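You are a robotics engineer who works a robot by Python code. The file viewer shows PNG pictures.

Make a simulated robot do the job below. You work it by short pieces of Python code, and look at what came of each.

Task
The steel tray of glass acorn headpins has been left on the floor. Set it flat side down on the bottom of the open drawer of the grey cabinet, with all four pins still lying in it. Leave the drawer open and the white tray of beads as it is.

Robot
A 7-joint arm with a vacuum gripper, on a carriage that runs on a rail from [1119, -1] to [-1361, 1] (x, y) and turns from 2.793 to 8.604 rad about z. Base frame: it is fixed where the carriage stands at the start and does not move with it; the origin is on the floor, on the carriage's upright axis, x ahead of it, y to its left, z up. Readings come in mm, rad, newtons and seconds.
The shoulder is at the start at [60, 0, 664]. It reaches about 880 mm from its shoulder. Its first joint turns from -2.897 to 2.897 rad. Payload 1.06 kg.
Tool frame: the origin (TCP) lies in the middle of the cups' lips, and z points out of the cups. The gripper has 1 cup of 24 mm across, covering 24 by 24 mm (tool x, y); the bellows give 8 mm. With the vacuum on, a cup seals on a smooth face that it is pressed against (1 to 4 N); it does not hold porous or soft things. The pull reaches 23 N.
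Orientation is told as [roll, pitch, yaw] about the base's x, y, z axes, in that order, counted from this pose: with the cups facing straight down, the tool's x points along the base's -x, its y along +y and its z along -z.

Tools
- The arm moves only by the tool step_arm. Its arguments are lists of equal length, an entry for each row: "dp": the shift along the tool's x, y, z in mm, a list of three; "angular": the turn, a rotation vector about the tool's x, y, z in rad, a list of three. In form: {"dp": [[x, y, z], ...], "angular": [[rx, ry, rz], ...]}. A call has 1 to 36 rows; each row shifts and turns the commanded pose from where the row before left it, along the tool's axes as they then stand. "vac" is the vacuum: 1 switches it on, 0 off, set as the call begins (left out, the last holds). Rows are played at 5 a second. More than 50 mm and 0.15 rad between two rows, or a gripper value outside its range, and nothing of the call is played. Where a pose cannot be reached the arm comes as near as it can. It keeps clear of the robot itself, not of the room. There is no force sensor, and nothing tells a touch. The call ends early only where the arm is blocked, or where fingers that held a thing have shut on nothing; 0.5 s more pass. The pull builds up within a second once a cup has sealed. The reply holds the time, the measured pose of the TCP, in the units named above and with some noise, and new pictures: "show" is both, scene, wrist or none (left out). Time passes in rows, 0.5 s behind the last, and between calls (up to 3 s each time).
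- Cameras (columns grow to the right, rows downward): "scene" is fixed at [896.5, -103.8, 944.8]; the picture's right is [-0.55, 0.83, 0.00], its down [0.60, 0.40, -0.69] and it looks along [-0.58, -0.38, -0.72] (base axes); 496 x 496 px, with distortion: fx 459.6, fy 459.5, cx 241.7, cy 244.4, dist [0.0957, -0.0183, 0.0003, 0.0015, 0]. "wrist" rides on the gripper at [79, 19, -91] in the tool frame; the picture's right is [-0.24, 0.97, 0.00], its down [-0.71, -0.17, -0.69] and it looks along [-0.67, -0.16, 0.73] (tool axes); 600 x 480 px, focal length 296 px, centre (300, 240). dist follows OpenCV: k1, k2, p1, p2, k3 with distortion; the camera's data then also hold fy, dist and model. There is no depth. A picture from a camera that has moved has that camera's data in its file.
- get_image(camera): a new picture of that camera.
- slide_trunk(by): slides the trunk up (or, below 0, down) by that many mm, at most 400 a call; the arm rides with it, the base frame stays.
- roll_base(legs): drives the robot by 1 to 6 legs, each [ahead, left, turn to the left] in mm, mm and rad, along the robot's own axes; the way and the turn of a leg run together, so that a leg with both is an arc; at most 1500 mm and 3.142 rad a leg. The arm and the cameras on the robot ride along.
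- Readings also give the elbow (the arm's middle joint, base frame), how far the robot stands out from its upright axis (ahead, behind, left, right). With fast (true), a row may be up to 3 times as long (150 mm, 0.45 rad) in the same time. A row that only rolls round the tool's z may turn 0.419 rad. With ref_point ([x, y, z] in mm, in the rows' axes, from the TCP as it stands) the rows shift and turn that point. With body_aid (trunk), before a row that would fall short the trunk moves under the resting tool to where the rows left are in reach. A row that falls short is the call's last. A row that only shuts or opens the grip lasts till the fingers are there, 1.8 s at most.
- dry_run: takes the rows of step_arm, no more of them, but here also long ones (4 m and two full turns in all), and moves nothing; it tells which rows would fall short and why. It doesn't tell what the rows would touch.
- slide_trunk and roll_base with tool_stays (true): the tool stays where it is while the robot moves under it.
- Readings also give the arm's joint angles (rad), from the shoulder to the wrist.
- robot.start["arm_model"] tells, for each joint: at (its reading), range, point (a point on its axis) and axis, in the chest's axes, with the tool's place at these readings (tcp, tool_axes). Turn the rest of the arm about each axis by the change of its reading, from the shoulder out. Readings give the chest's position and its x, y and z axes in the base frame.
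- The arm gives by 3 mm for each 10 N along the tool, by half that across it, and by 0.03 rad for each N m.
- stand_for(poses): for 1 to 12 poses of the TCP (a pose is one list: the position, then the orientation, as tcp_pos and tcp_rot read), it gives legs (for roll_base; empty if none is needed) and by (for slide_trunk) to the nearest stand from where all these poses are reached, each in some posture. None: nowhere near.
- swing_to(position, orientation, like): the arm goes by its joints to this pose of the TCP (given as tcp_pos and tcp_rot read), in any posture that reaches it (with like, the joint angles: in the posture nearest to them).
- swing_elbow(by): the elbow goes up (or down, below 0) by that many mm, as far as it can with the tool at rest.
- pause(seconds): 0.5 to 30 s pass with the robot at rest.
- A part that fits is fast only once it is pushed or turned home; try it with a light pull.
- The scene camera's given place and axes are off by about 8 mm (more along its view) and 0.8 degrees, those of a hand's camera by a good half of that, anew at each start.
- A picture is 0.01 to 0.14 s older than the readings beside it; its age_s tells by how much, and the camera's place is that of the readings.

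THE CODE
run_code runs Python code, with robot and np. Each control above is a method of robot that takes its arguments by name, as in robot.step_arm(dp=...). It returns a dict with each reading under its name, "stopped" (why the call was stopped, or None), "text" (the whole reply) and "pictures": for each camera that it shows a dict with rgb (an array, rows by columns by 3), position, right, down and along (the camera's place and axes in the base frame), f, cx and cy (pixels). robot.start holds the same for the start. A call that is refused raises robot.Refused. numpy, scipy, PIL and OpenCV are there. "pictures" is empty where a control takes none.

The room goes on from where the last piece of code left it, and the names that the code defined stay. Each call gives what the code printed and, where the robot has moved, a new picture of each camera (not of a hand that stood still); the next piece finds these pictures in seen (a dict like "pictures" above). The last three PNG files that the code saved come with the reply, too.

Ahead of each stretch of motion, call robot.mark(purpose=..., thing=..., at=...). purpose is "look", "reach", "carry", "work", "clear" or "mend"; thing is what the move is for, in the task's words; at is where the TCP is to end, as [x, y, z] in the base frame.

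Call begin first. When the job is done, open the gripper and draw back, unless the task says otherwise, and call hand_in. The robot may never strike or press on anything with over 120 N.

Request:
begin()

```text
The code runs in /workdir/runs/start0.
time_s: 0.0
tcp_pos: [119.5, -436.6, 585.9]
tcp_rot: [0.0, 0.0, 0.0]
joint angles: [1.656, 0.337, 0.258, 1.899, -0.106, 0.92, -1.347]
elbow: [54.1, -139.8, 965.4]
trunk travel left (down, up): [-71.0, 519.0]
robot x, y, heading: [-0.7, 1.8, 0.004]
stands out: [1329.0, 1571.0, 220.0, 487.0]
chest position: [0.1, -0.8, 664.6]
chest axes: [[1.0, 0.0, 0.0], [0.0, 1.0, 0.0], [0.0, 0.0, 1.0]]
at 0 s; pictures: scene, wrist
```

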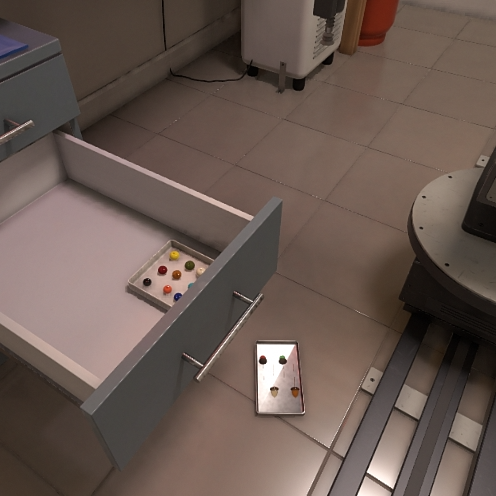

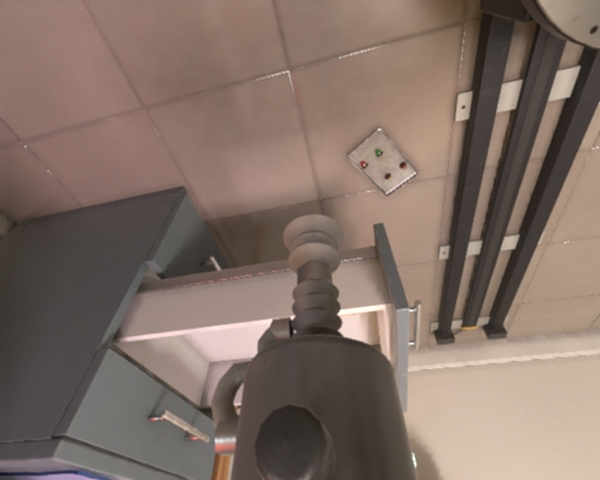

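```python
import numpy as np, cv2
from PIL import Image
s=robot.start
for k,v in s.items():
    if k!='pictures': print(k, v)
for c,p in s['pictures'].items():
    print(c,{k:v for k,v in p.items() if k!='rgb'})
P0=s['pictures']
def crop(p,x0,y0,x1,y1,z,name):
    im=Image.fromarray(p['rgb'] if isinstance(p,dict) else p).crop((x0,y0,x1,y1)).resize(((x1-x0)*z,(y1-y0)*z),Image.BICUBIC); im.save(name)
crop(P0['scene'],0,0,496,496,2,'a.png')
crop(P0['scene'],230,325,330,425,10,'b.png')
crop(P0['wrist'],335,115,435,215,10,'c.png')
```

```text
stopped None
text time_s: 0.0
tcp_pos: [119.5, -436.6, 585.9]
tcp_rot: [0.0, 0.0, 0.0]
joint angles: [1.656, 0.337, 0.258, 1.899, -0.106, 0.92, -1.347]
elbow: [54.1, -139.8, 965.4]
trunk travel left (down, up): [-71.0, 519.0]
robot x, y, heading: [-0.7, 1.8, 0.004]
stands out: [1329.0, 1571.0, 220.0, 487.0]
chest position: [0.1, -0.8, 664.6]
chest axes: [[1.0, 0.0, 0.0], [0.0, 1.0, 0.0], [0.0, 0.0, 1.0]]
time_s 0.0
tcp_pos [119.5, -436.6, 585.9]
tcp_rot [0.0, 0.0, 0.0]
joint angles [1.656, 0.337, 0.258, 1.899, -0.106, 0.92, -1.347]
elbow [54.1, -139.8, 965.4]
trunk travel left (down, up) [-71.0, 519.0]
robot x, y, heading [-0.7, 1.8, 0.004]
stands out [1329.0, 1571.0, 220.0, 487.0]
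chest position [0.1, -0.8, 664.6]
chest axes [[1.0, 0.0, 0.0], [0.0, 1.0, 0.0], [0.0, 0.0, 1.0]]
arm_model {'at': [1.65684, 0.33685, 0.25883, 1.89857, -0.10629, 0.91926, -1.34739], 'range': [[-2.86234, 2.86234], [-1.46608, 2.05949], [-2.56563, 2.56563], [0.03491, 2.56563], [-2.86234, 2.86234], [-2.00713, 2.00713], [-3.00197, 3.00197]], 'point': [[60.0, 0.0, -163.7], [60.0, 0.0, 0.0], [57.2, -32.7, 93.8], [57.1, -143.5, 300.9], [77.8, -252.4, 262.7], [119.5, -435.7, 119.4], [119.5, -435.7, 49.4]], 'axis': [[0.0, 0.0, -1.0], [0.9963, -0.086, 0.0], [-0.0284, -0.3293, 0.9438], [0.9839, 0.1576, 0.0846], [0.1763, -0.7754, -0.6063], [0.9751, 0.2216, 0.0002], [0.0002, 0.0, -1.0]], 'slides': [False, False, False, False, False, False, False], 'tcp': [119.6, -435.7, -78.6], 'tool_axes': [[-1.0, -0.0001, -0.0002], [-0.0001, 1.0, 0.0], [0.0002, 0.0, -1.0]]}
scene {'position': array([ 896.5, -103.8,  944.8]), 'right': array([-0.5512,  0.8344,  0.    ]), 'down': array([ 0.6021,  0.3978, -0.6922]), 'along': array([-0.5776, -0.3816, -0.7217]), 'f': 459.6, 'cx': 241.7, 'cy': 244.4, 'fy': 459.5, 'dist': array([ 0.0957, -0.0183,  0.0003,  0.0015,  0.    ]), 'model': 'radial', 'age_s': 0.037}
wrist {'position': array([  39.9, -415.9,  677.2]), 'right': array([2.339e-01, 9.723e-01, 1.000e-04]), 'down': array([ 0.7074, -0.1703,  0.686 ]), 'along': array([ 0.6671, -0.1605, -0.7276]), 'f': 295.8, 'cx': 300.0, 'cy': 240.0, 'age_s': 0.044}
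at 0 s; pictures: a.png, b.png, c.png
```

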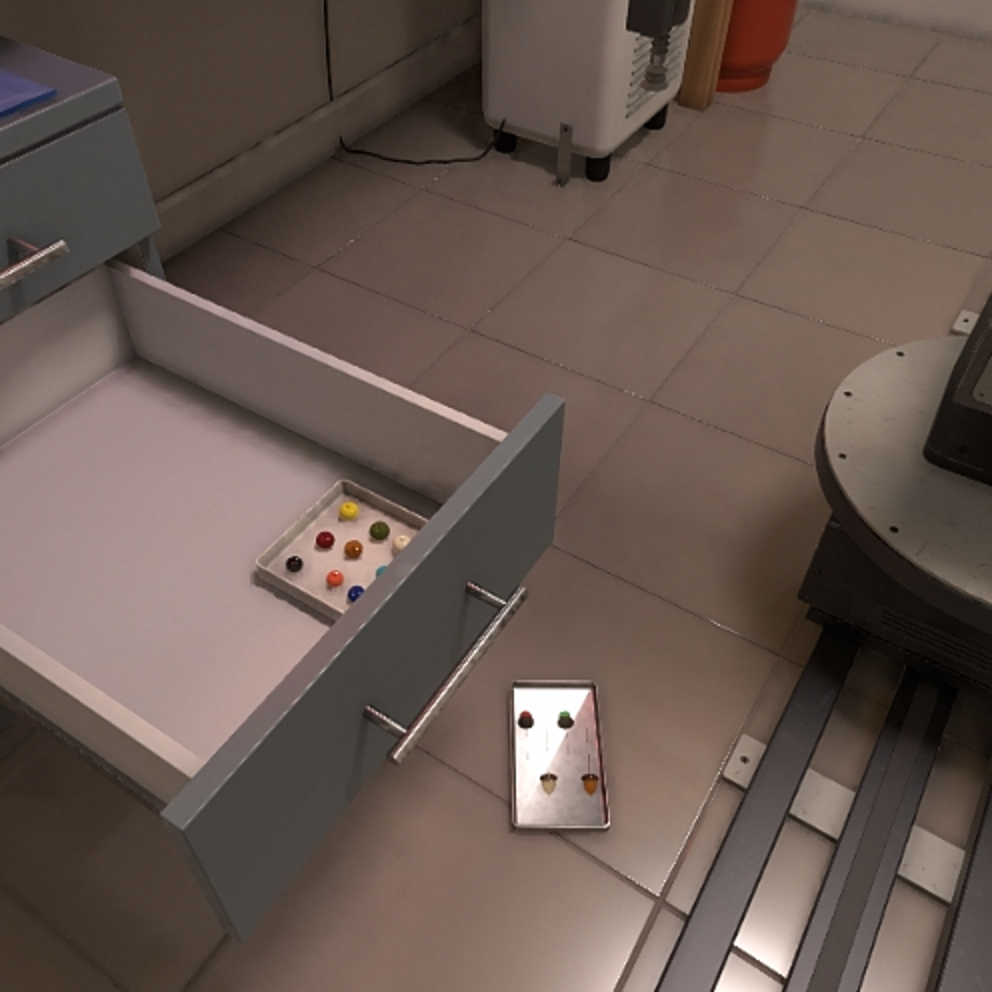

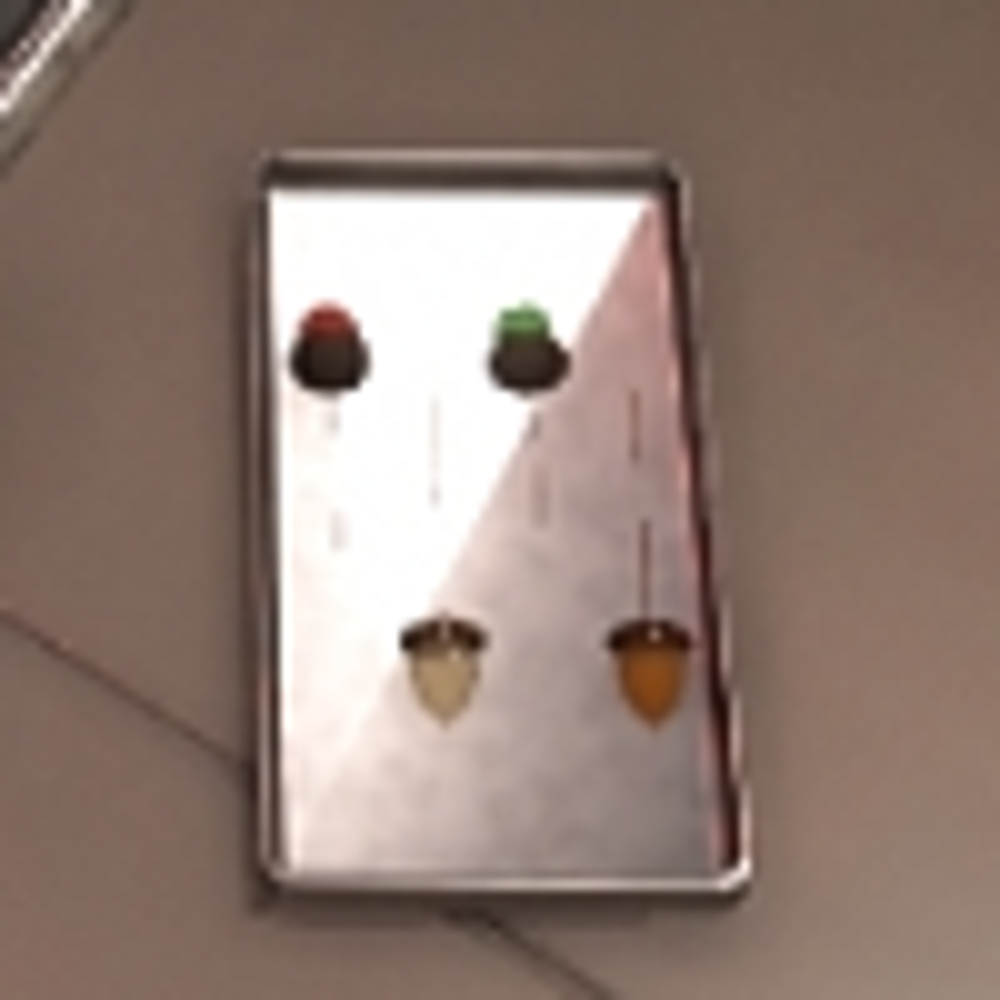

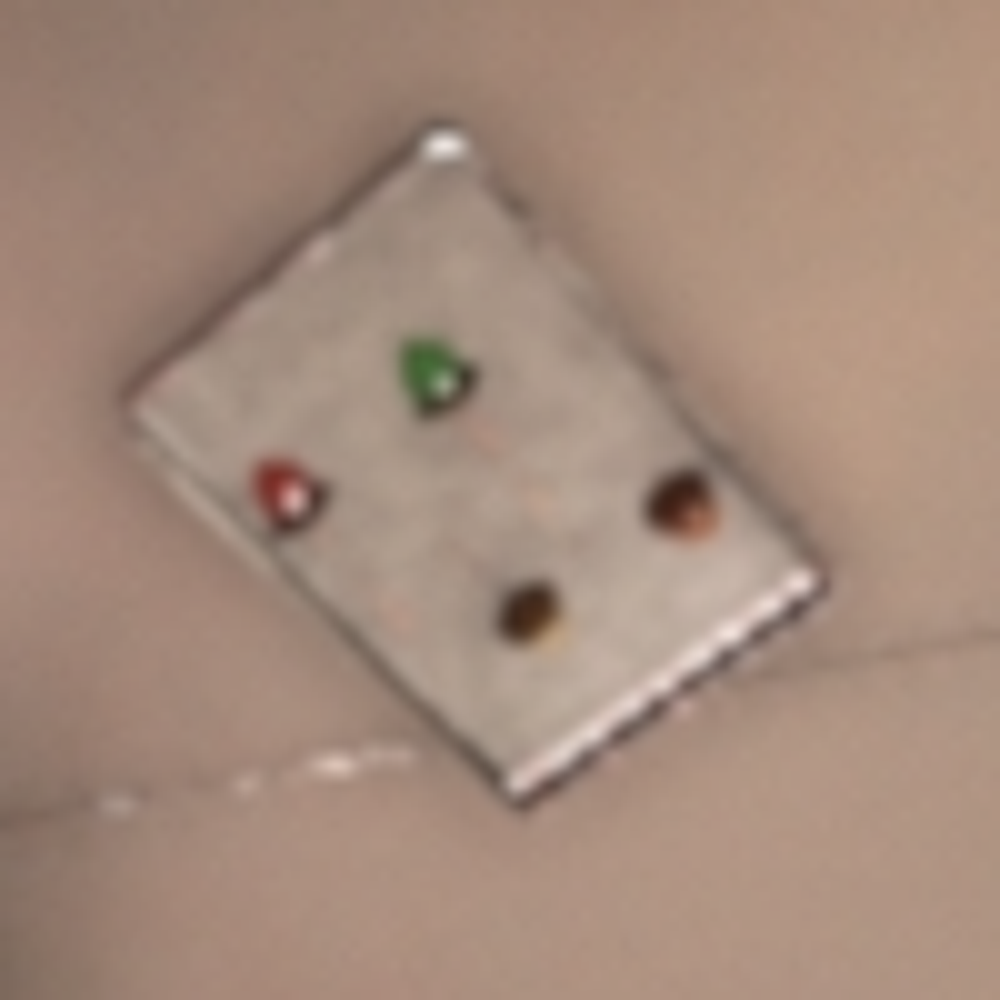

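```python
def ray(p,u,v):
    if 'dist' in p and p.get('dist') is not None:
        K=np.array([[p['f'],0,p['cx']],[0,p.get('fy',p['f']),p['cy']],[0,0,1.]])
        x,y=cv2.undistortPoints(np.array([[[u,v]]],float),K,np.array(p['dist'],float))[0,0]
    else: x,y=(u-p['cx'])/p['f'],(v-p['cy'])/p['f']
    d=np.array(p['right'])*x+np.array(p['down'])*y+np.array(p['along'])
    return np.array(p['position'],float),d/np.linalg.norm(d)
def onz(p,u,v,z):
    o,d=ray(p,u,v); return o+d*(z-o[2])/d[2]
def proj(p,X):
    X=np.atleast_2d(X)-p['position']
    c=np.stack([X@p['right'],X@p['down'],X@p['along']],1)
    K=np.array([[p['f'],0,p['cx']],[0,p.get('fy',p['f']),p['cy']],[0,0,1.]])
    return cv2.projectPoints(c,np.zeros(3),np.zeros(3),K,np.array(p.get('dist',np.zeros(5)),float))[0][:,0]
def tri(*obs):
    A=np.zeros((3,3));b=np.zeros(3);rs=[]
    for p,u,v in obs:
        o,d=ray(p,u,v);M=np.eye(3)-np.outer(d,d);A+=M;b+=M@o;rs.append((o,M))
    X=np.linalg.solve(A,b);return X.round(1),[round(float(np.linalg.norm(M@(X-o))),1) for o,M in rs]
np.set_printoptions(suppress=True,precision=3,linewidth=150)
S,W=P0['scene'],P0['wrist']
def sc(x,y): return (230+x/10-.5,325+y/10-.5)
def wc(x,y): return (335+x/10-.5,115+y/10-.5)
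pairs={'TL':(sc(262,153),wc(125,405)),'TR':(sc(682,155),wc(445,125)),'BR':(sc(750,890),wc(825,580)),'BL':(sc(268,888),wc(518,800)),
'red':(sc(329,348),wc(288,495)),'green':(sc(526,348),wc(435,376)),'cream':(sc(444,660),wc(535,618)),'amber':(sc(651,662),wc(684,508))}
for k,(a,b) in pairs.items(): print(k,tri((S,*a),(W,*b)),onz(S,*a,10),onz(W,*b,10))
crop(S,0,100,300,480,3,'a.png')
crop(W,90,170,440,480,3,'b.png')
crop(S,290,0,370,70,10,'c.png')
print(proj(S,s['tcp_pos']))
```

```text
TL (array([ 395.4, -390.4,   24.7]), [5.1, 5.1]) [ 388.634 -400.116   10.   ] [ 401.375 -384.927   10.   ]
TR (array([ 343.2, -311.2,   26.3]), [3.5, 3.5]) [ 334.663 -318.174   10.   ] [ 349.575 -305.177   10.   ]
BR (array([ 484.4, -221.7,   20.7]), [1.1, 1.1]) [ 480.071 -224.043   10.   ] [ 491.333 -217.467   10.   ]
BL (array([ 537. , -301.3,   18.2]), [3.8, 3.8]) [ 534.98  -306.741   10.   ] [ 541.669 -296.277   10.   ]
red (array([ 428.7, -353.3,   23.2]), [3.8, 3.8]) [ 423.064 -360.586   10.   ] [ 435.128 -348.486   10.   ]
green (array([ 404.8, -316.7,   24.2]), [3.7, 3.7]) [ 398.38 -323.56   10.  ] [ 411.36  -310.963   10.   ]
cream (array([ 477.5, -295.4,   23.5]), [3.3, 3.3]) [ 472.414 -301.45    10.   ] [ 485.321 -289.799   10.   ]
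amber (array([ 453.9, -259. ,   24.4]), [3.2, 3.2]) [ 448.164 -264.45    10.   ] [ 461.952 -252.404   10.   ]
[[326.378  47.003]]
at 0 s; pictures: a.png, b.png, c.png
```

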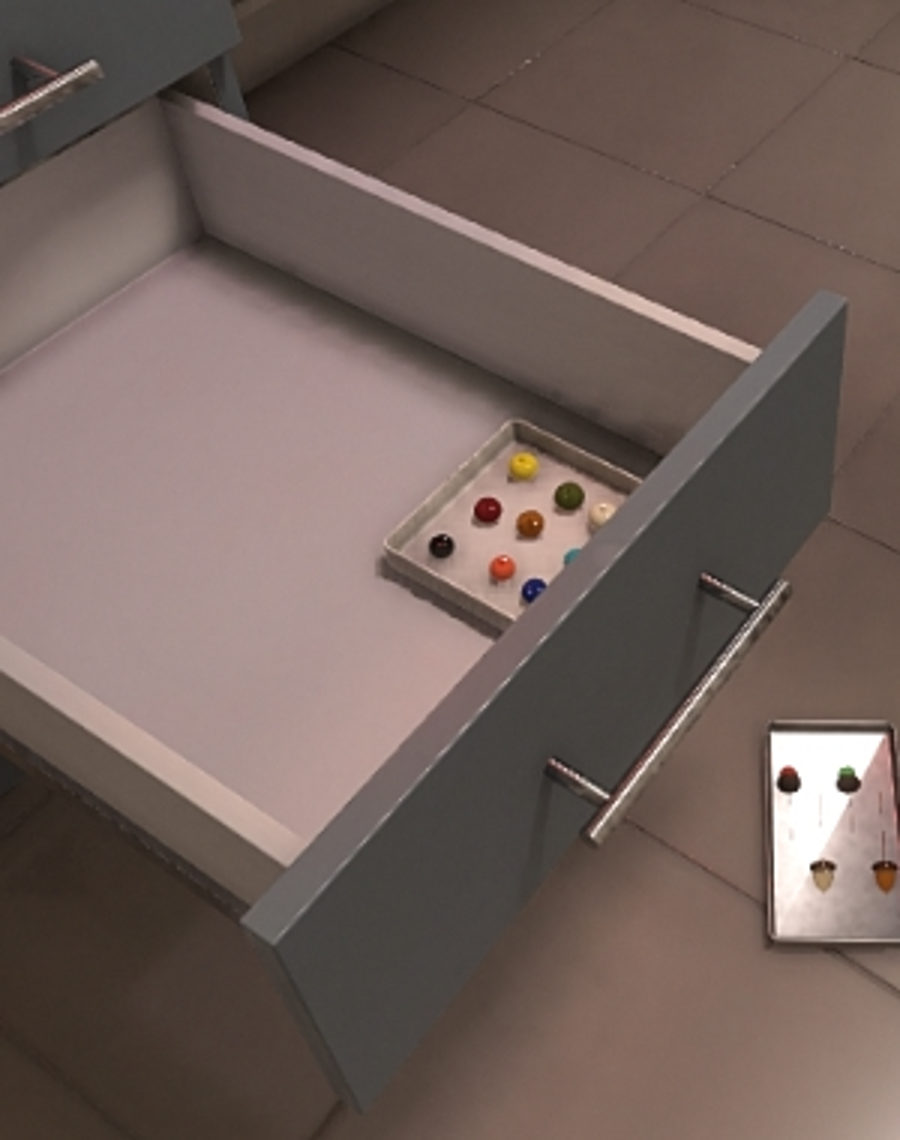

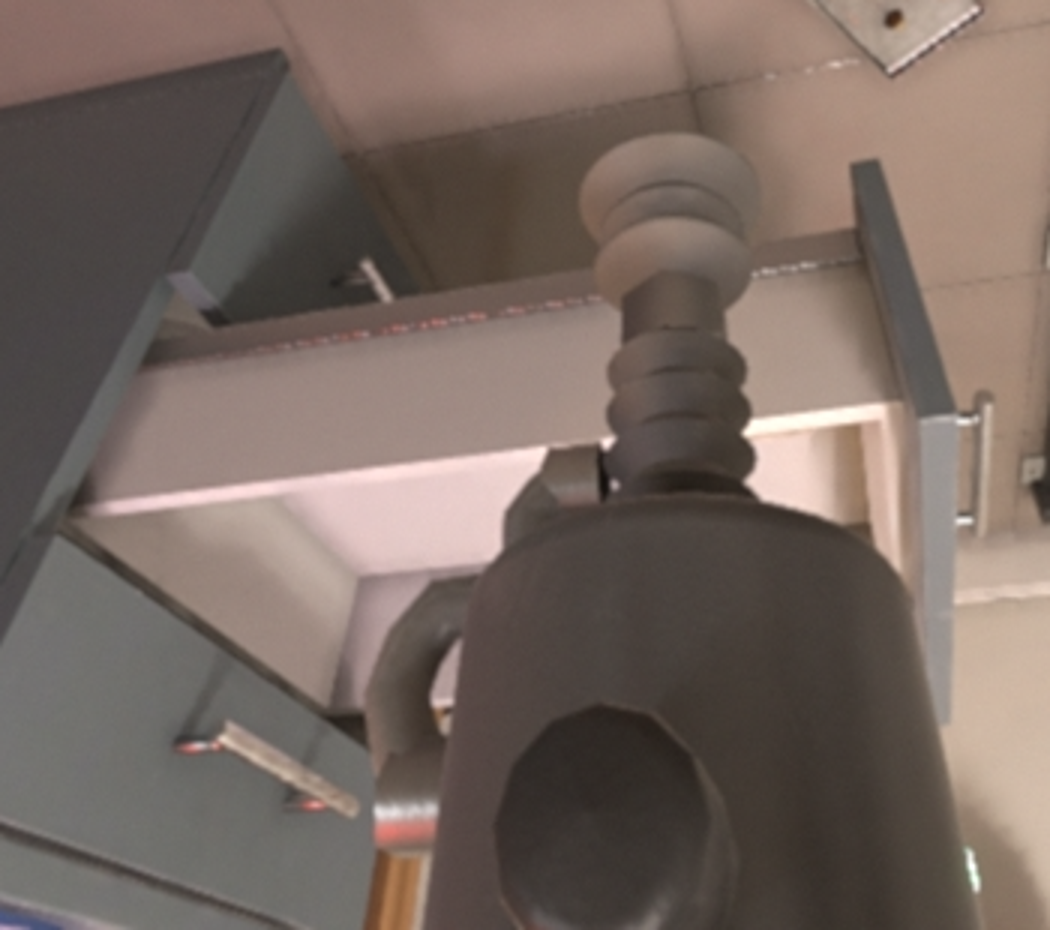

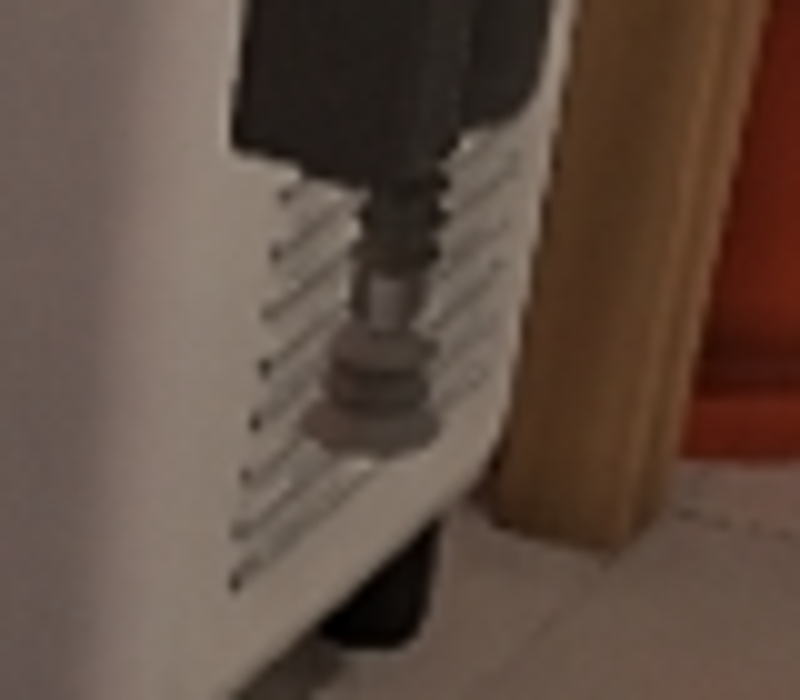

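```python
print(proj(W,s['tcp_pos']))
def sa(x,y): return (x/3-.5,100+y/3-.5)
def wa(x,y): return (90+x/3-.5,170+y/3-.5)
pr={'front top outer near':(sa(847,299),wa(955,417)),'front top inner near':(sa(822,291),wa(921,419)),'front bot outer near':(sa(830,513),wa(878,160)),
'front top outer far':(sa(274,945),wa(950,722)),'handle end near':(sa(786,585),wa(985,395)),'handle end far':(sa(592,838),wa(982,535)),
'side top back':(sa(165,93),wa(72,515)),'upper handle end':(sa(98,68),wa(224,732))}
for k,(a,b) in pr.items(): print(k,tri((S,*a),(W,*b)))
crop(W,0,0,600,480,2,'a.png')
crop(S,250,200,496,496,4,'b.png')
crop(W,400,0,600,360,3,'c.png')
```

```text
[[296.347 233.264]]
front top outer near (array([ 389.5, -359.1,  461. ]), [2.2, 2.2])
front top inner near (array([ 390.1, -373.6,  459.8]), [2.8, 2.8])
front bot outer near (array([ 391.3, -357.4,  288. ]), [2.3, 2.3])
front top outer far (array([ 805.3, -356.6,  457.4]), [0.6, 0.6])
handle end near (array([ 511.8, -318.4,  373.1]), [2.3, 2.3])
handle end far (array([ 681. , -315.8,  376.9]), [1.7, 1.7])
side top back (array([ 432.5, -848.9,  428.7]), [7.1, 7.1])
upper handle end (array([ 518.6, -765.6,  521.3]), [4.6, 4.6])
at 0 s; pictures: a.png, b.png, c.png
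```

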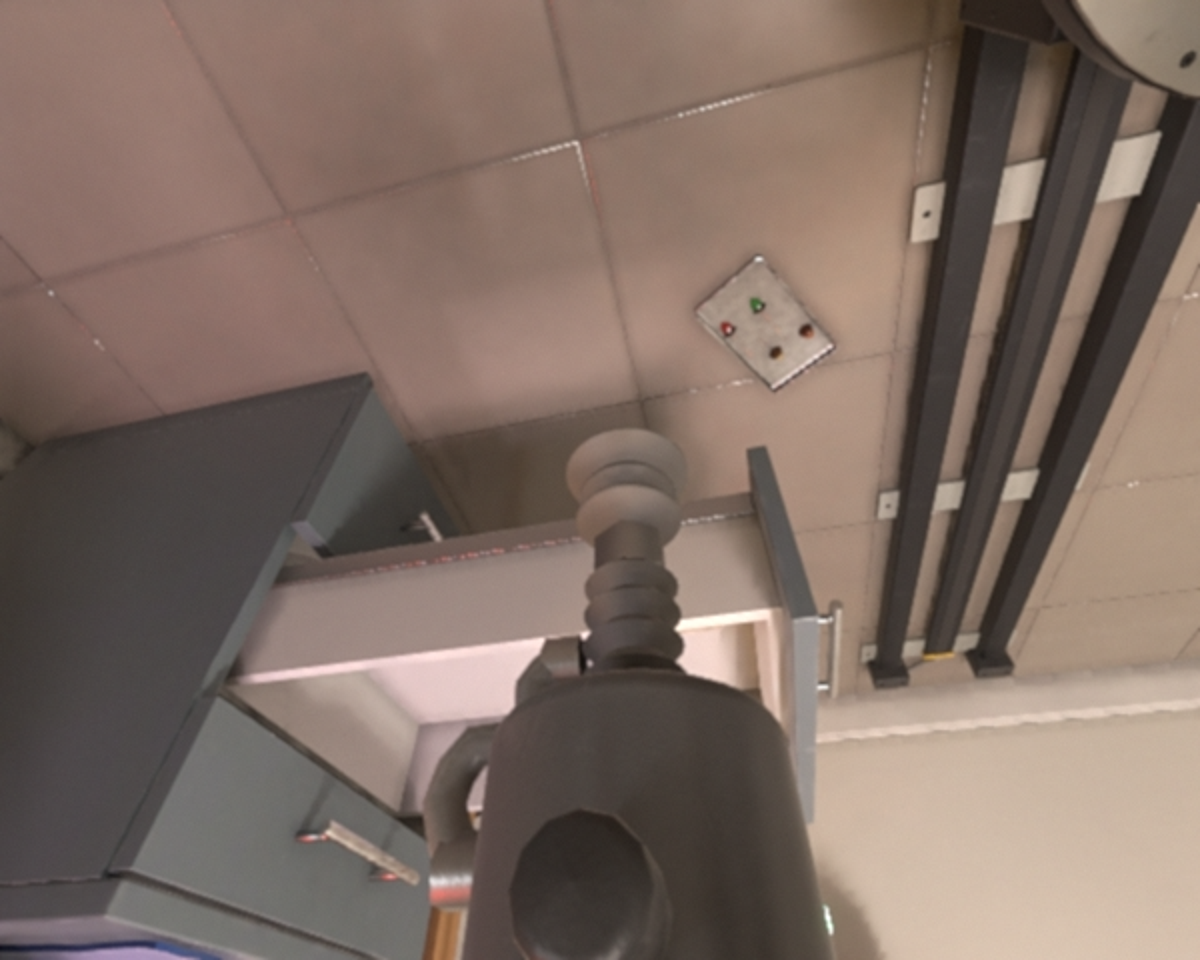

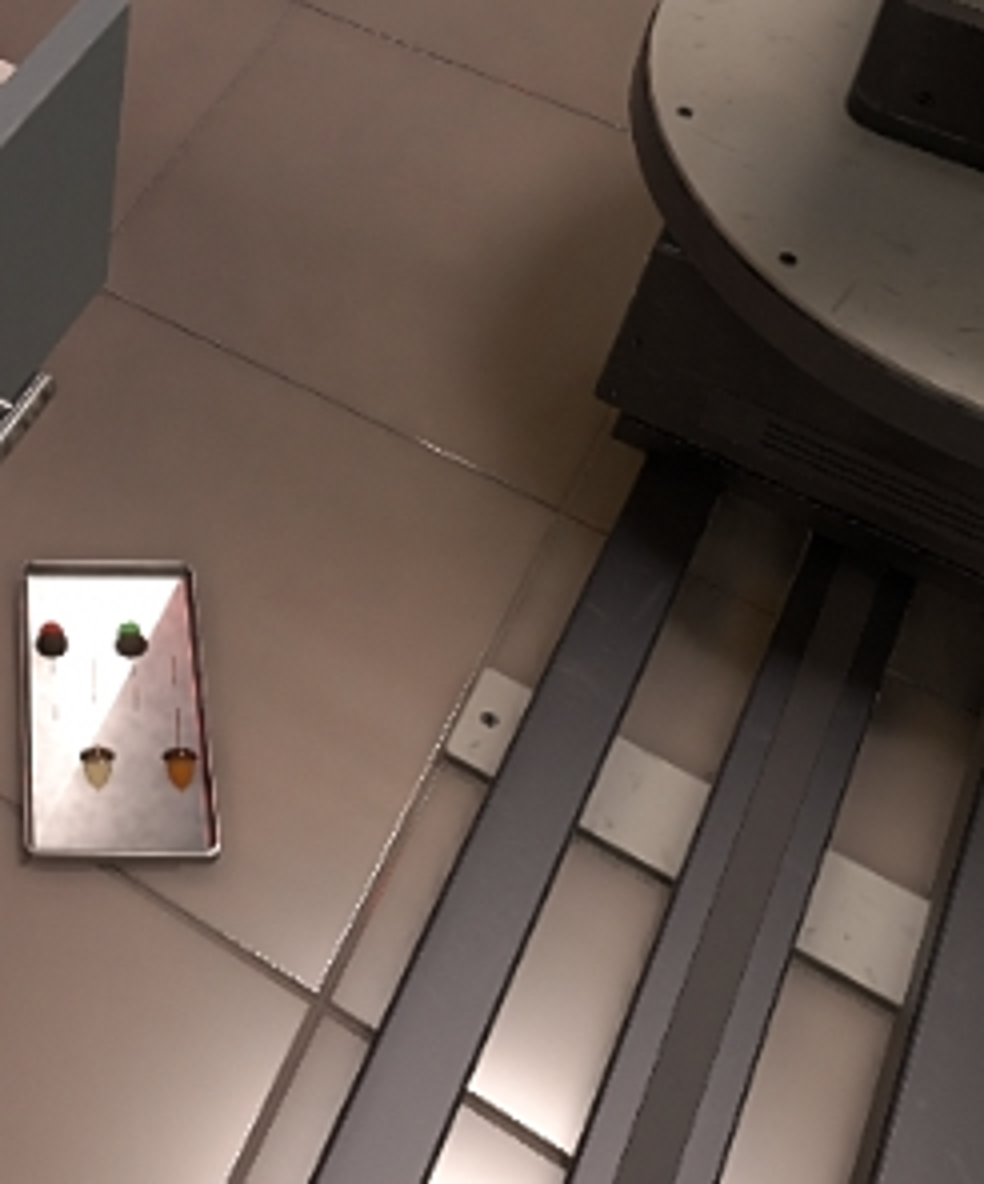

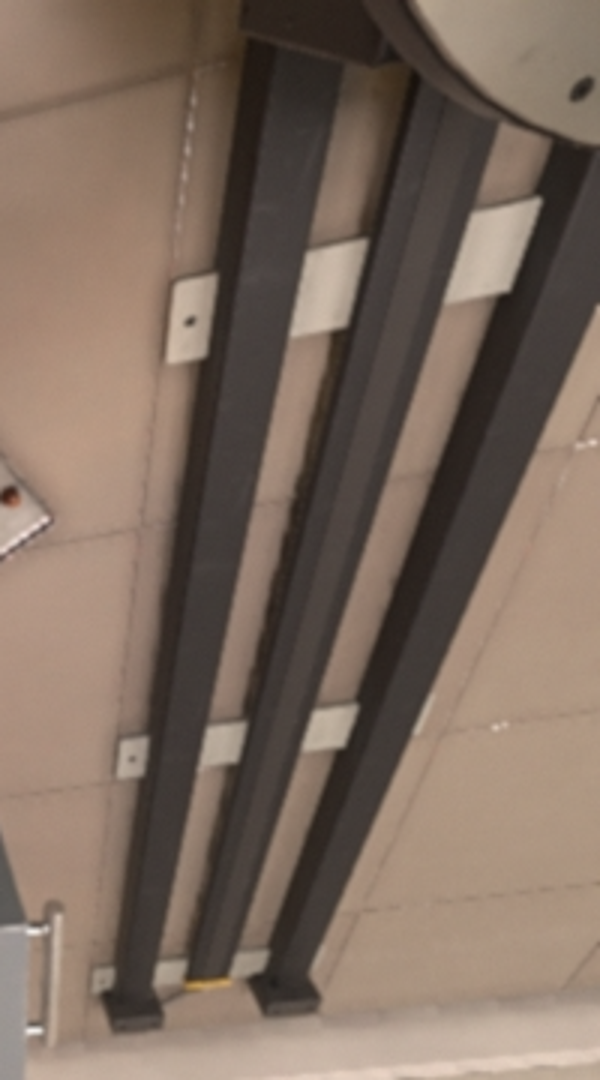

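```python
def avg(cam,n=6):
    ps=[robot.get_image(camera=cam) for _ in range(n)]
    qs=[q['pictures'][cam] for q in ps]
    p=dict(qs[0]); p['rgb']=np.mean([q['rgb'].astype(float) for q in qs],0).round().astype(np.uint8)
    for k in ('position','right','down','along'): p[k]=np.mean([q[k] for q in qs],0)
    p['sd']=np.std([q['position'] for q in qs],0)
    p['reads']=[{k:v for k,v in q.items() if k!='pictures'} for q in ps]
    return p
S0=avg('scene',8);W0=avg('wrist',8)
print(W0['position'],W0['sd'],W0['reads'][0])
def rect(p,z,x0,x1,y0,y1,res):
    xs=np.arange(x0,x1,res);ys=np.arange(y1,y0,-res)
    X,Y=np.meshgrid(xs,ys);Pn=np.stack([X.ravel(),Y.ravel(),np.full(X.size,float(z))],1)-p['position']
    c=np.stack([Pn@p['right'],Pn@p['down'],Pn@p['along']],1);x=c[:,0]/c[:,2];y=c[:,1]/c[:,2]
    if 'dist' in p:
        k1,k2,p1,p2,k3=p['dist'];r2=x*x+y*y;f=1+k1*r2+k2*r2*r2
        x,y=x*f+2*p1*x*y+p2*(r2+2*x*x),y*f+p1*(r2+2*y*y)+2*p2*x*y
    u=(x*p['f']+p['cx']).reshape(X.shape).astype(np.float32);v=(y*p.get('fy',p['f'])+p['cy']).reshape(X.shape).astype(np.float32)
    return cv2.remap(p['rgb'],u,v,cv2.INTER_CUBIC)
Image.fromarray(rect(S0,0,-200,800,-900,100,1)).save('a.png')
Image.fromarray(rect(W0,0,-200,800,-900,100,1)).save('b.png')
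crop(S0,230,325,330,425,10,'c.png')
```

```text
[  39.9 -415.9  677.2] [0. 0. 0.] {'stopped': None, 'text': 'taken', 'taken': ''}
at 0 s; pictures: a.png, b.png, c.png
```

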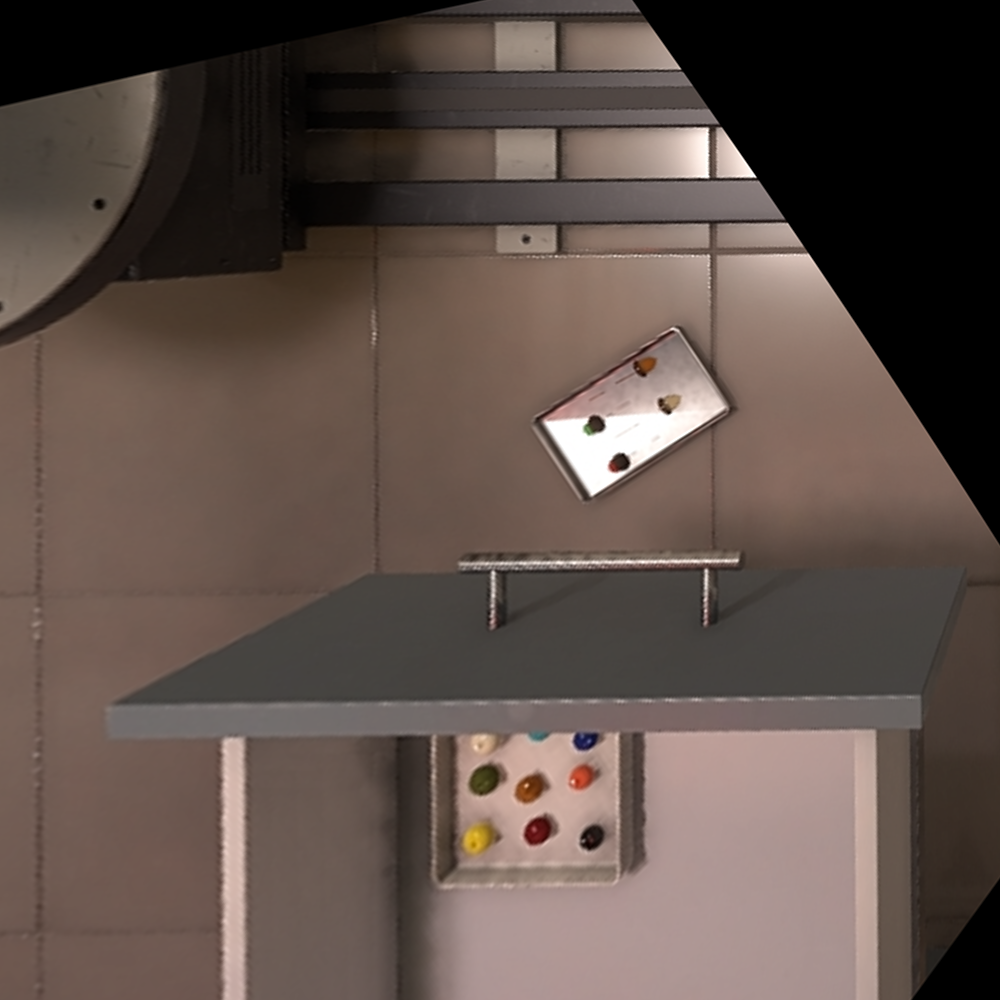

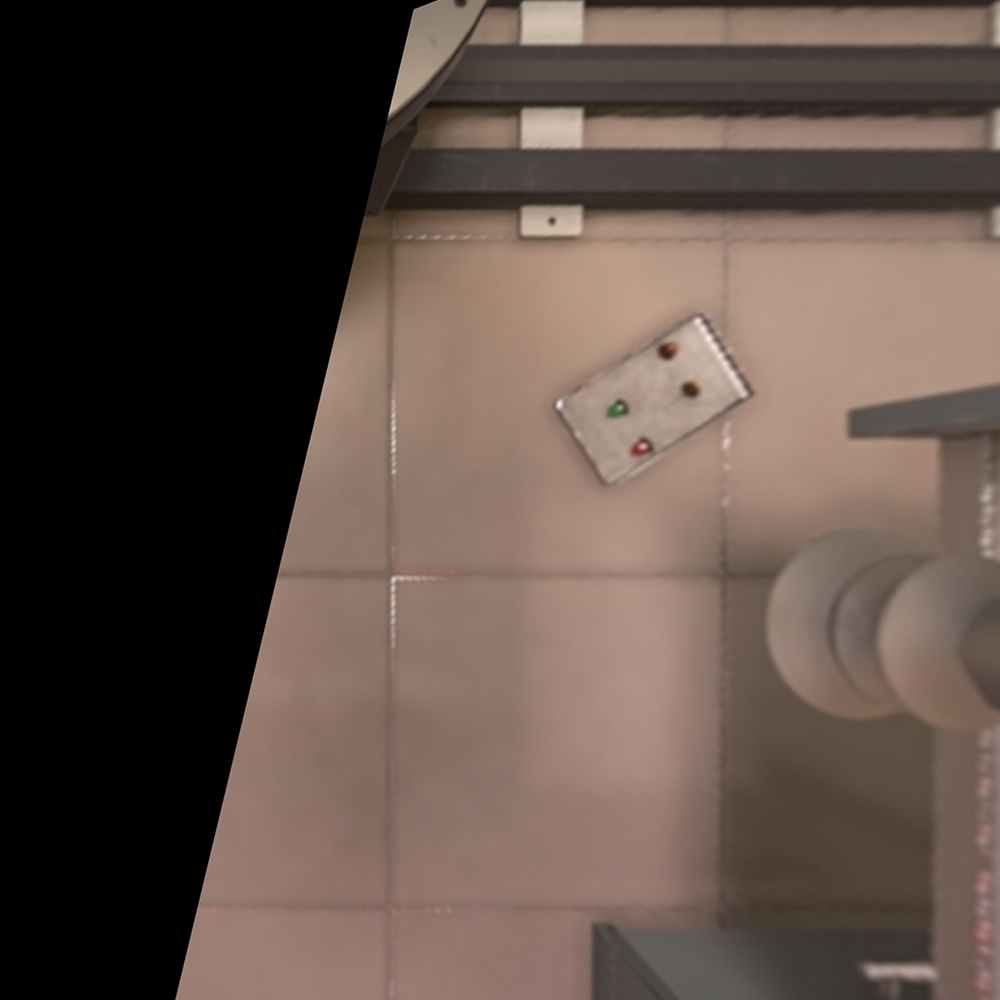

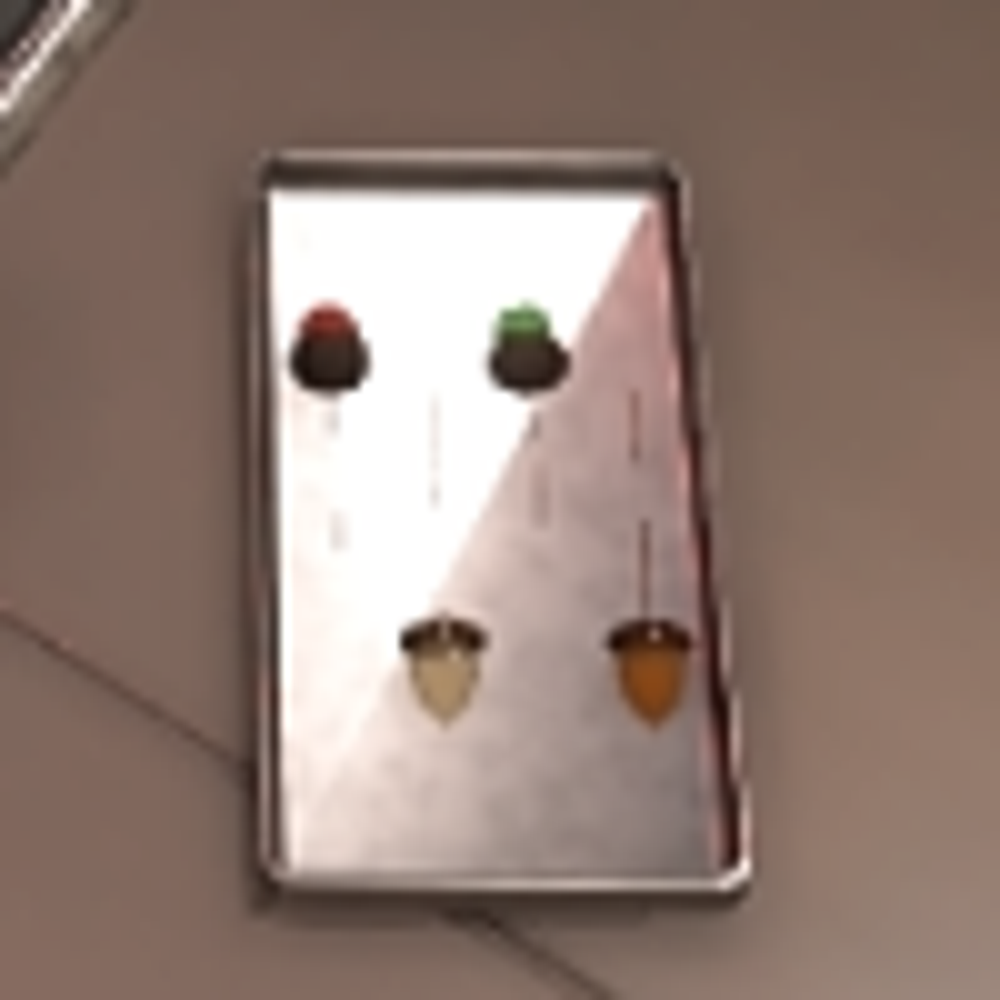

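```python
from scipy.spatial.transform import Rotation as Ro
from scipy.optimize import least_squares
R0=np.diag([-1.,1,-1])
def Rtool(rpy): return Ro.from_euler('xyz',rpy).as_matrix()@R0
def camR(p):
    M=np.stack([p['right'],p['down'],p['along']],1);u,_,vt=np.linalg.svd(M);return u@vt
def corr(p,e):
    M=camR(p);q=dict(p);q['position']=p['position']+M@e[:3];M2=M@Ro.from_rotvec(e[3:6]).as_matrix()
    q['right'],q['down'],q['along']=M2.T;return q
def r2p(p,px,py): return tuple(proj(p,np.array([-200.+px,100.-py,0]))[0])
views={'S0':S0,'W0':W0}
grid=[('S0',r2p(S0,375,256),(0,0)),('S0',r2p(S0,712,253),(1,0)),('S0',r2p(S0,39,592),(-1,-1)),('S0',r2p(S0,39,933),(-1,-2)),
('W0',r2p(W0,393,236),(0,0)),('W0',r2p(W0,725,239),(1,0)),('W0',r2p(W0,392,575),(0,-1)),('W0',r2p(W0,724,574),(1,-1)),('W0',r2p(W0,392,908),(0,-2)),('W0',r2p(W0,723,909),(1,-2))]
feats={k:[('S0',a),('W0',b)] for k,(a,b) in {**pairs,**pr}.items() if k!='side top back'}
feats['bolt']=[('S0',r2p(S0,526,239)),('W0',r2p(W0,551.5,221))]
known=[('S0',(326.6,42.2),np.array(s['tcp_pos'])),('W0',(312.8,235.5),np.array(s['tcp_pos']))]
def bundle(zprior={}):
    names=list(feats)
    X0=np.concatenate([np.zeros(12),[185,-145,335,0]]+[tri(*[(views[v],*uv) for v,uv in feats[n]])[0] for n in names])
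    def res(x,show=False):
        C={k:corr(p,x[:6] if k[0]=='S' else x[6:12]) for k,p in views.items()}
        r=[x[:3]/np.array([5,5,8]),x[3:6]/0.009,x[6:9]/np.array([3,3,4.5]),x[9:12]/0.005]
        gx,gy,pt,an=x[12:16];Rz=Ro.from_rotvec([0,0,an]).as_matrix()
        for v,uv,(i,j) in grid:
            e=proj(C[v],np.array([gx,gy,0])+Rz@np.array([i*pt,j*pt,0]))[0]-uv;r.append(e/0.7)
            if show: print('g',v,i,j,e)
        for v,uv,X in known:
            e=proj(C[v],X)[0]-uv;r.append(e/(1.0 if v[0]=='S' else 3))
            if show: print('k',v,e)
        for i,n in enumerate(names):
            X=x[16+3*i:19+3*i];es=[proj(C[v],X)[0]-uv for v,uv in feats[n]];r+=[e/0.8 for e in es]
            if n in zprior: r.append([(X[2]-zprior[n][0])/zprior[n][1]])
            if show: print(n,X.round(1),np.round(np.concatenate(es),1))
        return np.concatenate(r)
    o=least_squares(res,X0,x_scale='jac',loss='soft_l1');res(o.x,True);print(o.x[:16])
    return o.x,{n:o.x[16+3*i:19+3*i] for i,n in enumerate(names)}
x,PT=bundle();eS,eW=x[:6],x[6:12]
Sc,Wc=corr(S0,eS),corr(W0,eW)
for z in (280,290,300,310):
    print(z,'floor corner',onz(Sc,*sa(205,238),z),'white',onz(Sc,*sa(385,545),z+15),onz(Sc,*sa(515,420),z+15),'far back corner W',onz(Wc,*wa(359,577),z))
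for z in (410,420,430):
    print(z,'side top inner',onz(Sc,*sa(160,97),z),onz(Sc,*sa(752,363),z),onz(Wc,*wa(750,435),z),'far side in',onz(Sc,*sa(305,847),z),onz(Sc,*sa(0,635),z))
```

```text
g S0 0 0 [0.421 0.36 ]
g S0 1 0 [0.492 0.008]
g S0 -1 -1 [-0.513 -0.378]
g S0 -1 -2 [0.252 0.026]
g W0 0 0 [-2.041 -0.089]
g W0 1 0 [-0.368  0.653]
g W0 0 -1 [ 0.186 -0.31 ]
g W0 1 -1 [-0.062  0.47 ]
g W0 0 -2 [-0.049 -0.447]
g W0 1 -2 [0.659 0.222]
k S0 [0.274 0.092]
k W0 [-2.172  0.447]
TL [ 399.2 -393.1    9.4] [ 0.4  0.1 -0.4  0.2]
TR [ 346.3 -312.5    9.9] [-0.2 -0.   0.1 -0.1]
BR [ 489.7 -221.     5.7] [-0.9 -0.1  1.  -0.3]
BL [ 542.9 -302.5    3.9] [ 0.2  0.  -0.2  0.1]
red [ 433.1 -355.3    8.1] [-0.1 -0.   0.1 -0. ]
green [ 408.8 -318.1    8.7] [-0. -0.  0. -0.]
cream [ 482.5 -296.5    8.7] [-0.1 -0.   0.1 -0. ]
amber [ 458.6 -259.3    9.1] [-0.1 -0.   0.1 -0. ]
front top outer near [ 393.5 -360.5  455.1] [-0.2 -0.1  0.2 -0.1]
front top inner near [ 394.  -375.1  453.9] [ 0.1  0.  -0.1  0.1]
front bot outer near [ 395.1 -359.3  278.7] [-0.4 -0.1  0.3 -0.2]
front top outer far [ 811.4 -357.7  453.6] [-0.1 -0.1  0.3 -0.2]
handle end near [ 516.5 -319.5  366.5] [ 0.  0. -0.  0.]
handle end far [ 686.8 -316.9  371.3] [ 0.  0. -0.  0.]
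upper handle end [ 521.1 -769.7  517.8] [ 0.1  0.1 -0.1  0.1]
bolt [ 342.9 -133.3    9. ] [-0.  0.  0. -0.]
[  -3.719    0.98    -2.703   -0.008    0.003    0.001   -5.859   -1.285   -0.29    -0.002   -0.001   -0.007  188.079 -148.846  333.943    0.004]
280 floor corner [ 420.831 -890.783  280.   ] white [ 575.652 -563.184  295.   ] [ 451.889 -564.736  295.   ] far back corner W [ 835.206 -894.58   280.   ]
290 floor corner [ 428.035 -878.993  290.   ] white [ 580.644 -556.154  305.   ] [ 458.783 -557.683  305.   ] far back corner W [ 815.087 -882.645  290.   ]
300 floor corner [ 435.24  -867.203  300.   ] white [ 585.637 -549.124  315.   ] [ 465.676 -550.629  315.   ] far back corner W [ 794.968 -870.71   300.   ]
310 floor corner [ 442.444 -855.413  310.   ] white [ 590.629 -542.094  325.   ] [ 472.57  -543.575  325.   ] far back corner W [ 774.849 -858.775  310.   ]
410 side top inner [ 425.681 -876.243  410.   ] [ 423.433 -400.855  410.   ] [ 459.29  -456.168  410.   ] far side in [ 768.155 -399.453  410.   ] [ 767.236 -592.273  410.   ]
420 side top inner [ 434.542 -861.865  420.   ] [ 432.336 -395.345  420.   ] [ 443.462 -454.861  420.   ] far side in [ 770.628 -393.97   420.   ] [ 769.726 -583.193  420.   ]
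430 side top inner [ 443.403 -847.487  430.   ] [ 441.239 -389.835  430.   ] [ 427.634 -453.554  430.   ] far side in [ 773.1   -388.486  430.   ] [ 772.215 -574.112  430.   ]
at 0 s; pictures: none, as the robot has not moved
```

```python
from scipy.interpolate import CubicSpline
def path(wps,n):
    """wps rows: x,y,z,roll,pitch,yaw -> n eased samples (plus start)"""
    w=np.array(wps,float);d=np.r_[0,np.cumsum(np.linalg.norm(np.diff(w[:,:3],axis=0),axis=1)+1e-3)]
    t=np.linspace(0,1,n+1);tm=(t[1:]+t[:-1])/2;a=0.3
    v=np.sin(np.pi/2*np.clip(np.minimum(tm,1-tm)/a,0,1));sg=np.r_[0,np.cumsum(v)];sg/=sg[-1]
    return CubicSpline(d,w,bc_type='natural')(sg*d[-1])
def rows(P):
    dp=[];an=[]
    for a,b in zip(P[:-1],P[1:]):
        Ra,Rb=Rtool(a[3:]),Rtool(b[3:]);dp.append((Ra.T@(b[:3]-a[:3])).tolist());an.append(Ro.from_matrix(Ra.T@Rb).as_rotvec().tolist())
    return dict(dp=dp,angular=an)
C={k:onz(Sc,*pairs[k][0],9) for k in pairs}
for k in C: print(k,C[k])
ax=(C['BR']+C['BL']-C['TL']-C['TR'])/2;print(np.linalg.norm(ax),np.degrees(np.arctan2(ax[1],ax[0])));ax/=np.linalg.norm(ax)
G=(C['BR']+C['BL'])/2-ax*18;print('G',G)
b=90
wp=np.array([[119.5+b,-436.6,585.9,0,0,0],[330,-275,450,0,0,-0.45],[440,-240,250,0,0,-0.9],[490,-262,110,0,0,-0.96],[G[0],G[1],0,0,0,-0.96]])
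w2=wp.copy();w2[:,0]-=b
print(robot.dry_run(**rows(path(w2,30)))['text'])
print(robot.stand_for(poses=[[G[0],G[1],-3,0,0,-0.96]])['text'])
print(robot.stand_for(poses=[[680,-490,303,0,0,0.05],[680,-490,520,0,0,0.05]])['text'])
print(path(wp,30).round(1))
```

```text
TL [ 399.244 -394.165    9.   ]
TR [ 345.589 -312.314    9.   ]
BR [ 490.272 -219.043    9.   ]
BL [ 544.925 -301.789    9.   ]
red [ 433.481 -354.964    9.   ]
green [ 408.933 -317.962    9.   ]
cream [ 482.609 -296.243    9.   ]
amber [ 458.481 -259.239    9.   ]
172.31963314720284 32.59318593782585
G [ 502.433 -270.112    9.   ]
every row is in reach
legs: [[375.6, -0.2, 0.0]]
by: 0.0
legs: [[450.0, -0.3, 0.0]]
by: 0.0
[[ 209.5 -436.6  585.9    0.     0.     0. ]
 [ 210.8 -434.5  584.6    0.     0.    -0. ]
 [ 214.9 -428.2  580.7    0.     0.    -0. ]
 [ 221.4 -417.9  574.4    0.     0.    -0. ]
 [ 230.3 -404.   565.7    0.     0.    -0.1]
 [ 241.2 -387.1  554.9    0.     0.    -0.1]
 [ 253.9 -368.   542.     0.     0.    -0.2]
 [ 267.9 -347.7  527.1    0.     0.    -0.2]
 [ 282.9 -327.3  510.4    0.     0.    -0.3]
 [ 298.4 -307.8  492.1    0.     0.    -0.3]
 [ 314.  -290.4  472.2    0.     0.    -0.4]
 [ 329.6 -275.3  450.5    0.     0.    -0.4]
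 [ 345.3 -263.   427.1    0.     0.    -0.5]
 [ 360.9 -253.2  401.9    0.     0.    -0.6]
 [ 376.3 -246.   375.4    0.     0.    -0.7]
 [ 391.5 -241.1  347.8    0.     0.    -0.7]
 [ 406.4 -238.4  319.4    0.     0.    -0.8]
 [ 420.8 -237.7  290.5    0.     0.    -0.8]
 [ 434.7 -239.   261.5    0.     0.    -0.9]
 [ 447.9 -242.   232.5    0.     0.    -0.9]
 [ 460.3 -246.4  203.7    0.     0.    -0.9]
 [ 471.4 -251.5  174.8    0.     0.    -1. ]
 [ 481.  -256.6  145.7    0.     0.    -1. ]
 [ 488.5 -261.1  117.     0.     0.    -1. ]
 [ 493.7 -264.3   89.5    0.     0.    -1. ]
 [ 497.1 -266.5   64.2    0.     0.    -1. ]
 [ 499.3 -267.9   42.2    0.     0.    -1. ]
 [ 500.7 -268.9   24.2    0.     0.    -1. ]
 [ 501.7 -269.6   10.9    0.     0.    -1. ]
 [ 502.2 -270.     2.7    0.     0.    -1. ]
 [ 502.4 -270.1    0.     0.     0.    -1. ]]
at 0 s; pictures: scene, wrist
```

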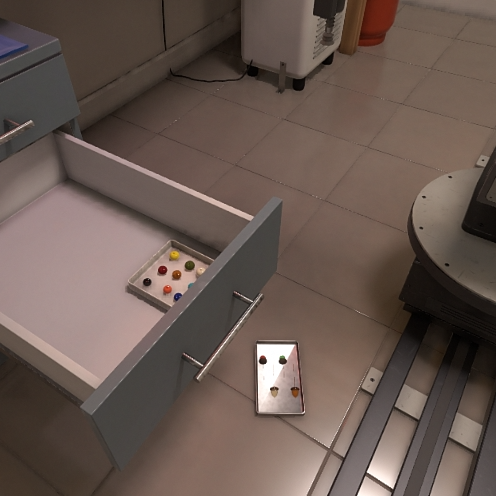

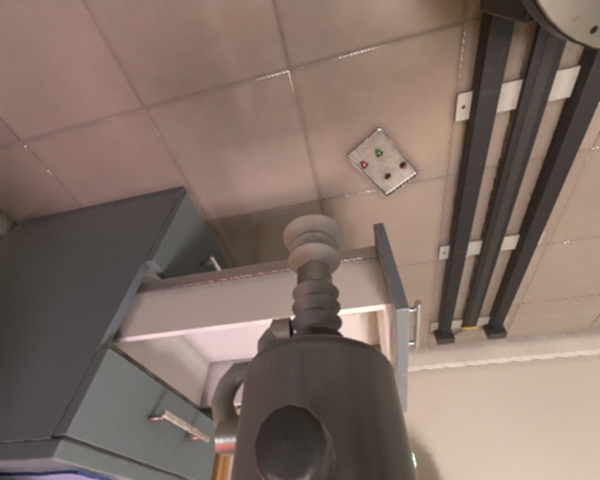

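```python
robot.mark(purpose="reach",thing="steel tray of glass acorn headpins",at=[float(G[0]),float(G[1]),0.])
r=robot.roll_base(legs=[[110,0,0]]);print(r['text'])
W1=avg('wrist',3);S1=avg('scene',3);r1=r
def pose(r): return np.r_[r['tcp_pos'],r['tcp_rot']]
assert r['stopped'] is None
P=path([pose(r),[335,-278,460,0,0,-0.45],[430,-232,270,0,0,-0.9]],15)
rw=rows(P);print(np.linalg.norm(rw['dp'],axis=1).max())
d=robot.dry_run(**rw)['text'];print(d)
if 'every row' in d:
    r=robot.step_arm(**rw,vac=0);print(r['text']);r2=r
    W2=avg('wrist',4);S2=avg('scene',4)
```

```text
time_s: 1.4
tcp_pos: [228.3, -436.1, 585.7]
tcp_rot: [0.0, 0.0, 0.002]
joint angles: [1.656, 0.337, 0.258, 1.899, -0.106, 0.92, -1.347]
elbow: [165.8, -142.4, 963.6]
trunk travel left (down, up): [-71.0, 519.0]
robot x, y, heading: [105.4, 2.2, 0.002]
stands out: [1222.0, 1679.0, 220.0, 487.0]
chest position: [109.3, -0.0, 664.3]
chest axes: [[1.0, 0.0014, 0.0], [-0.0014, 1.0, 0.0], [0.0, 0.0, 1.0]]
38.45015137858415
every row is in reach
time_s: 4.9
tcp_pos: [431.1, -230.3, 271.5]
tcp_rot: [-0.004, 0.0, -0.897]
joint angles: [0.716, 0.991, -0.005, 2.107, 0.026, 0.045, 0.154]
elbow: [391.6, -193.3, 814.6]
joints allow a turn about the tool's z of: [4.189, -4.538]
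trunk travel left (down, up): [-71.0, 519.0]
robot x, y, heading: [109.2, 2.3, 0.0]
stands out: [1221.0, 1679.0, 220.0, 289.0]
chest position: [107.9, 0.4, 664.0]
chest axes: [[1.0, 0.0014, 0.0], [-0.0014, 1.0, 0.0], [0.0, 0.0, 1.0]]
at 5 s; pictures: scene, wrist
```

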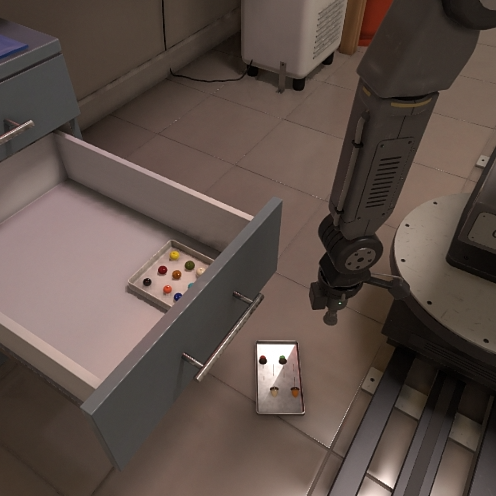

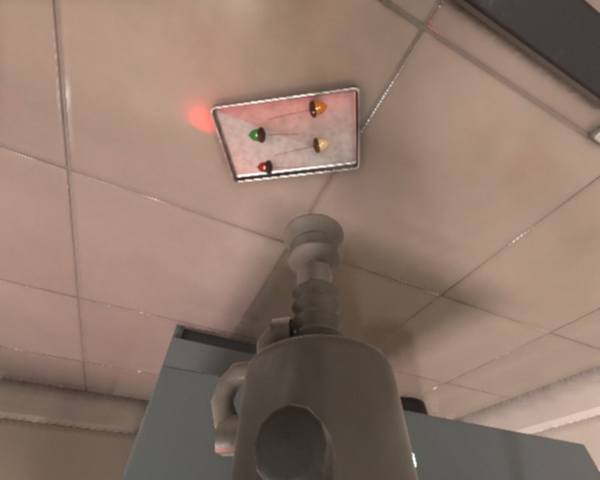

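```python
crop(W2,200,70,380,200,6,'a.png')
crop(S2,290,210,420,340,8,'b.png')
Image.fromarray(np.hstack([rect(corr(W2,eW),9,330,570,-420,-190,0.4),rect(corr(S2,eS),9,330,570,-420,-190,0.4)])).save('c.png')
print(proj(Sc,np.array(r2['tcp_pos'])))
```

```text
[[329.108 317.507]]
at 5 s; pictures: a.png, b.png, c.png
```

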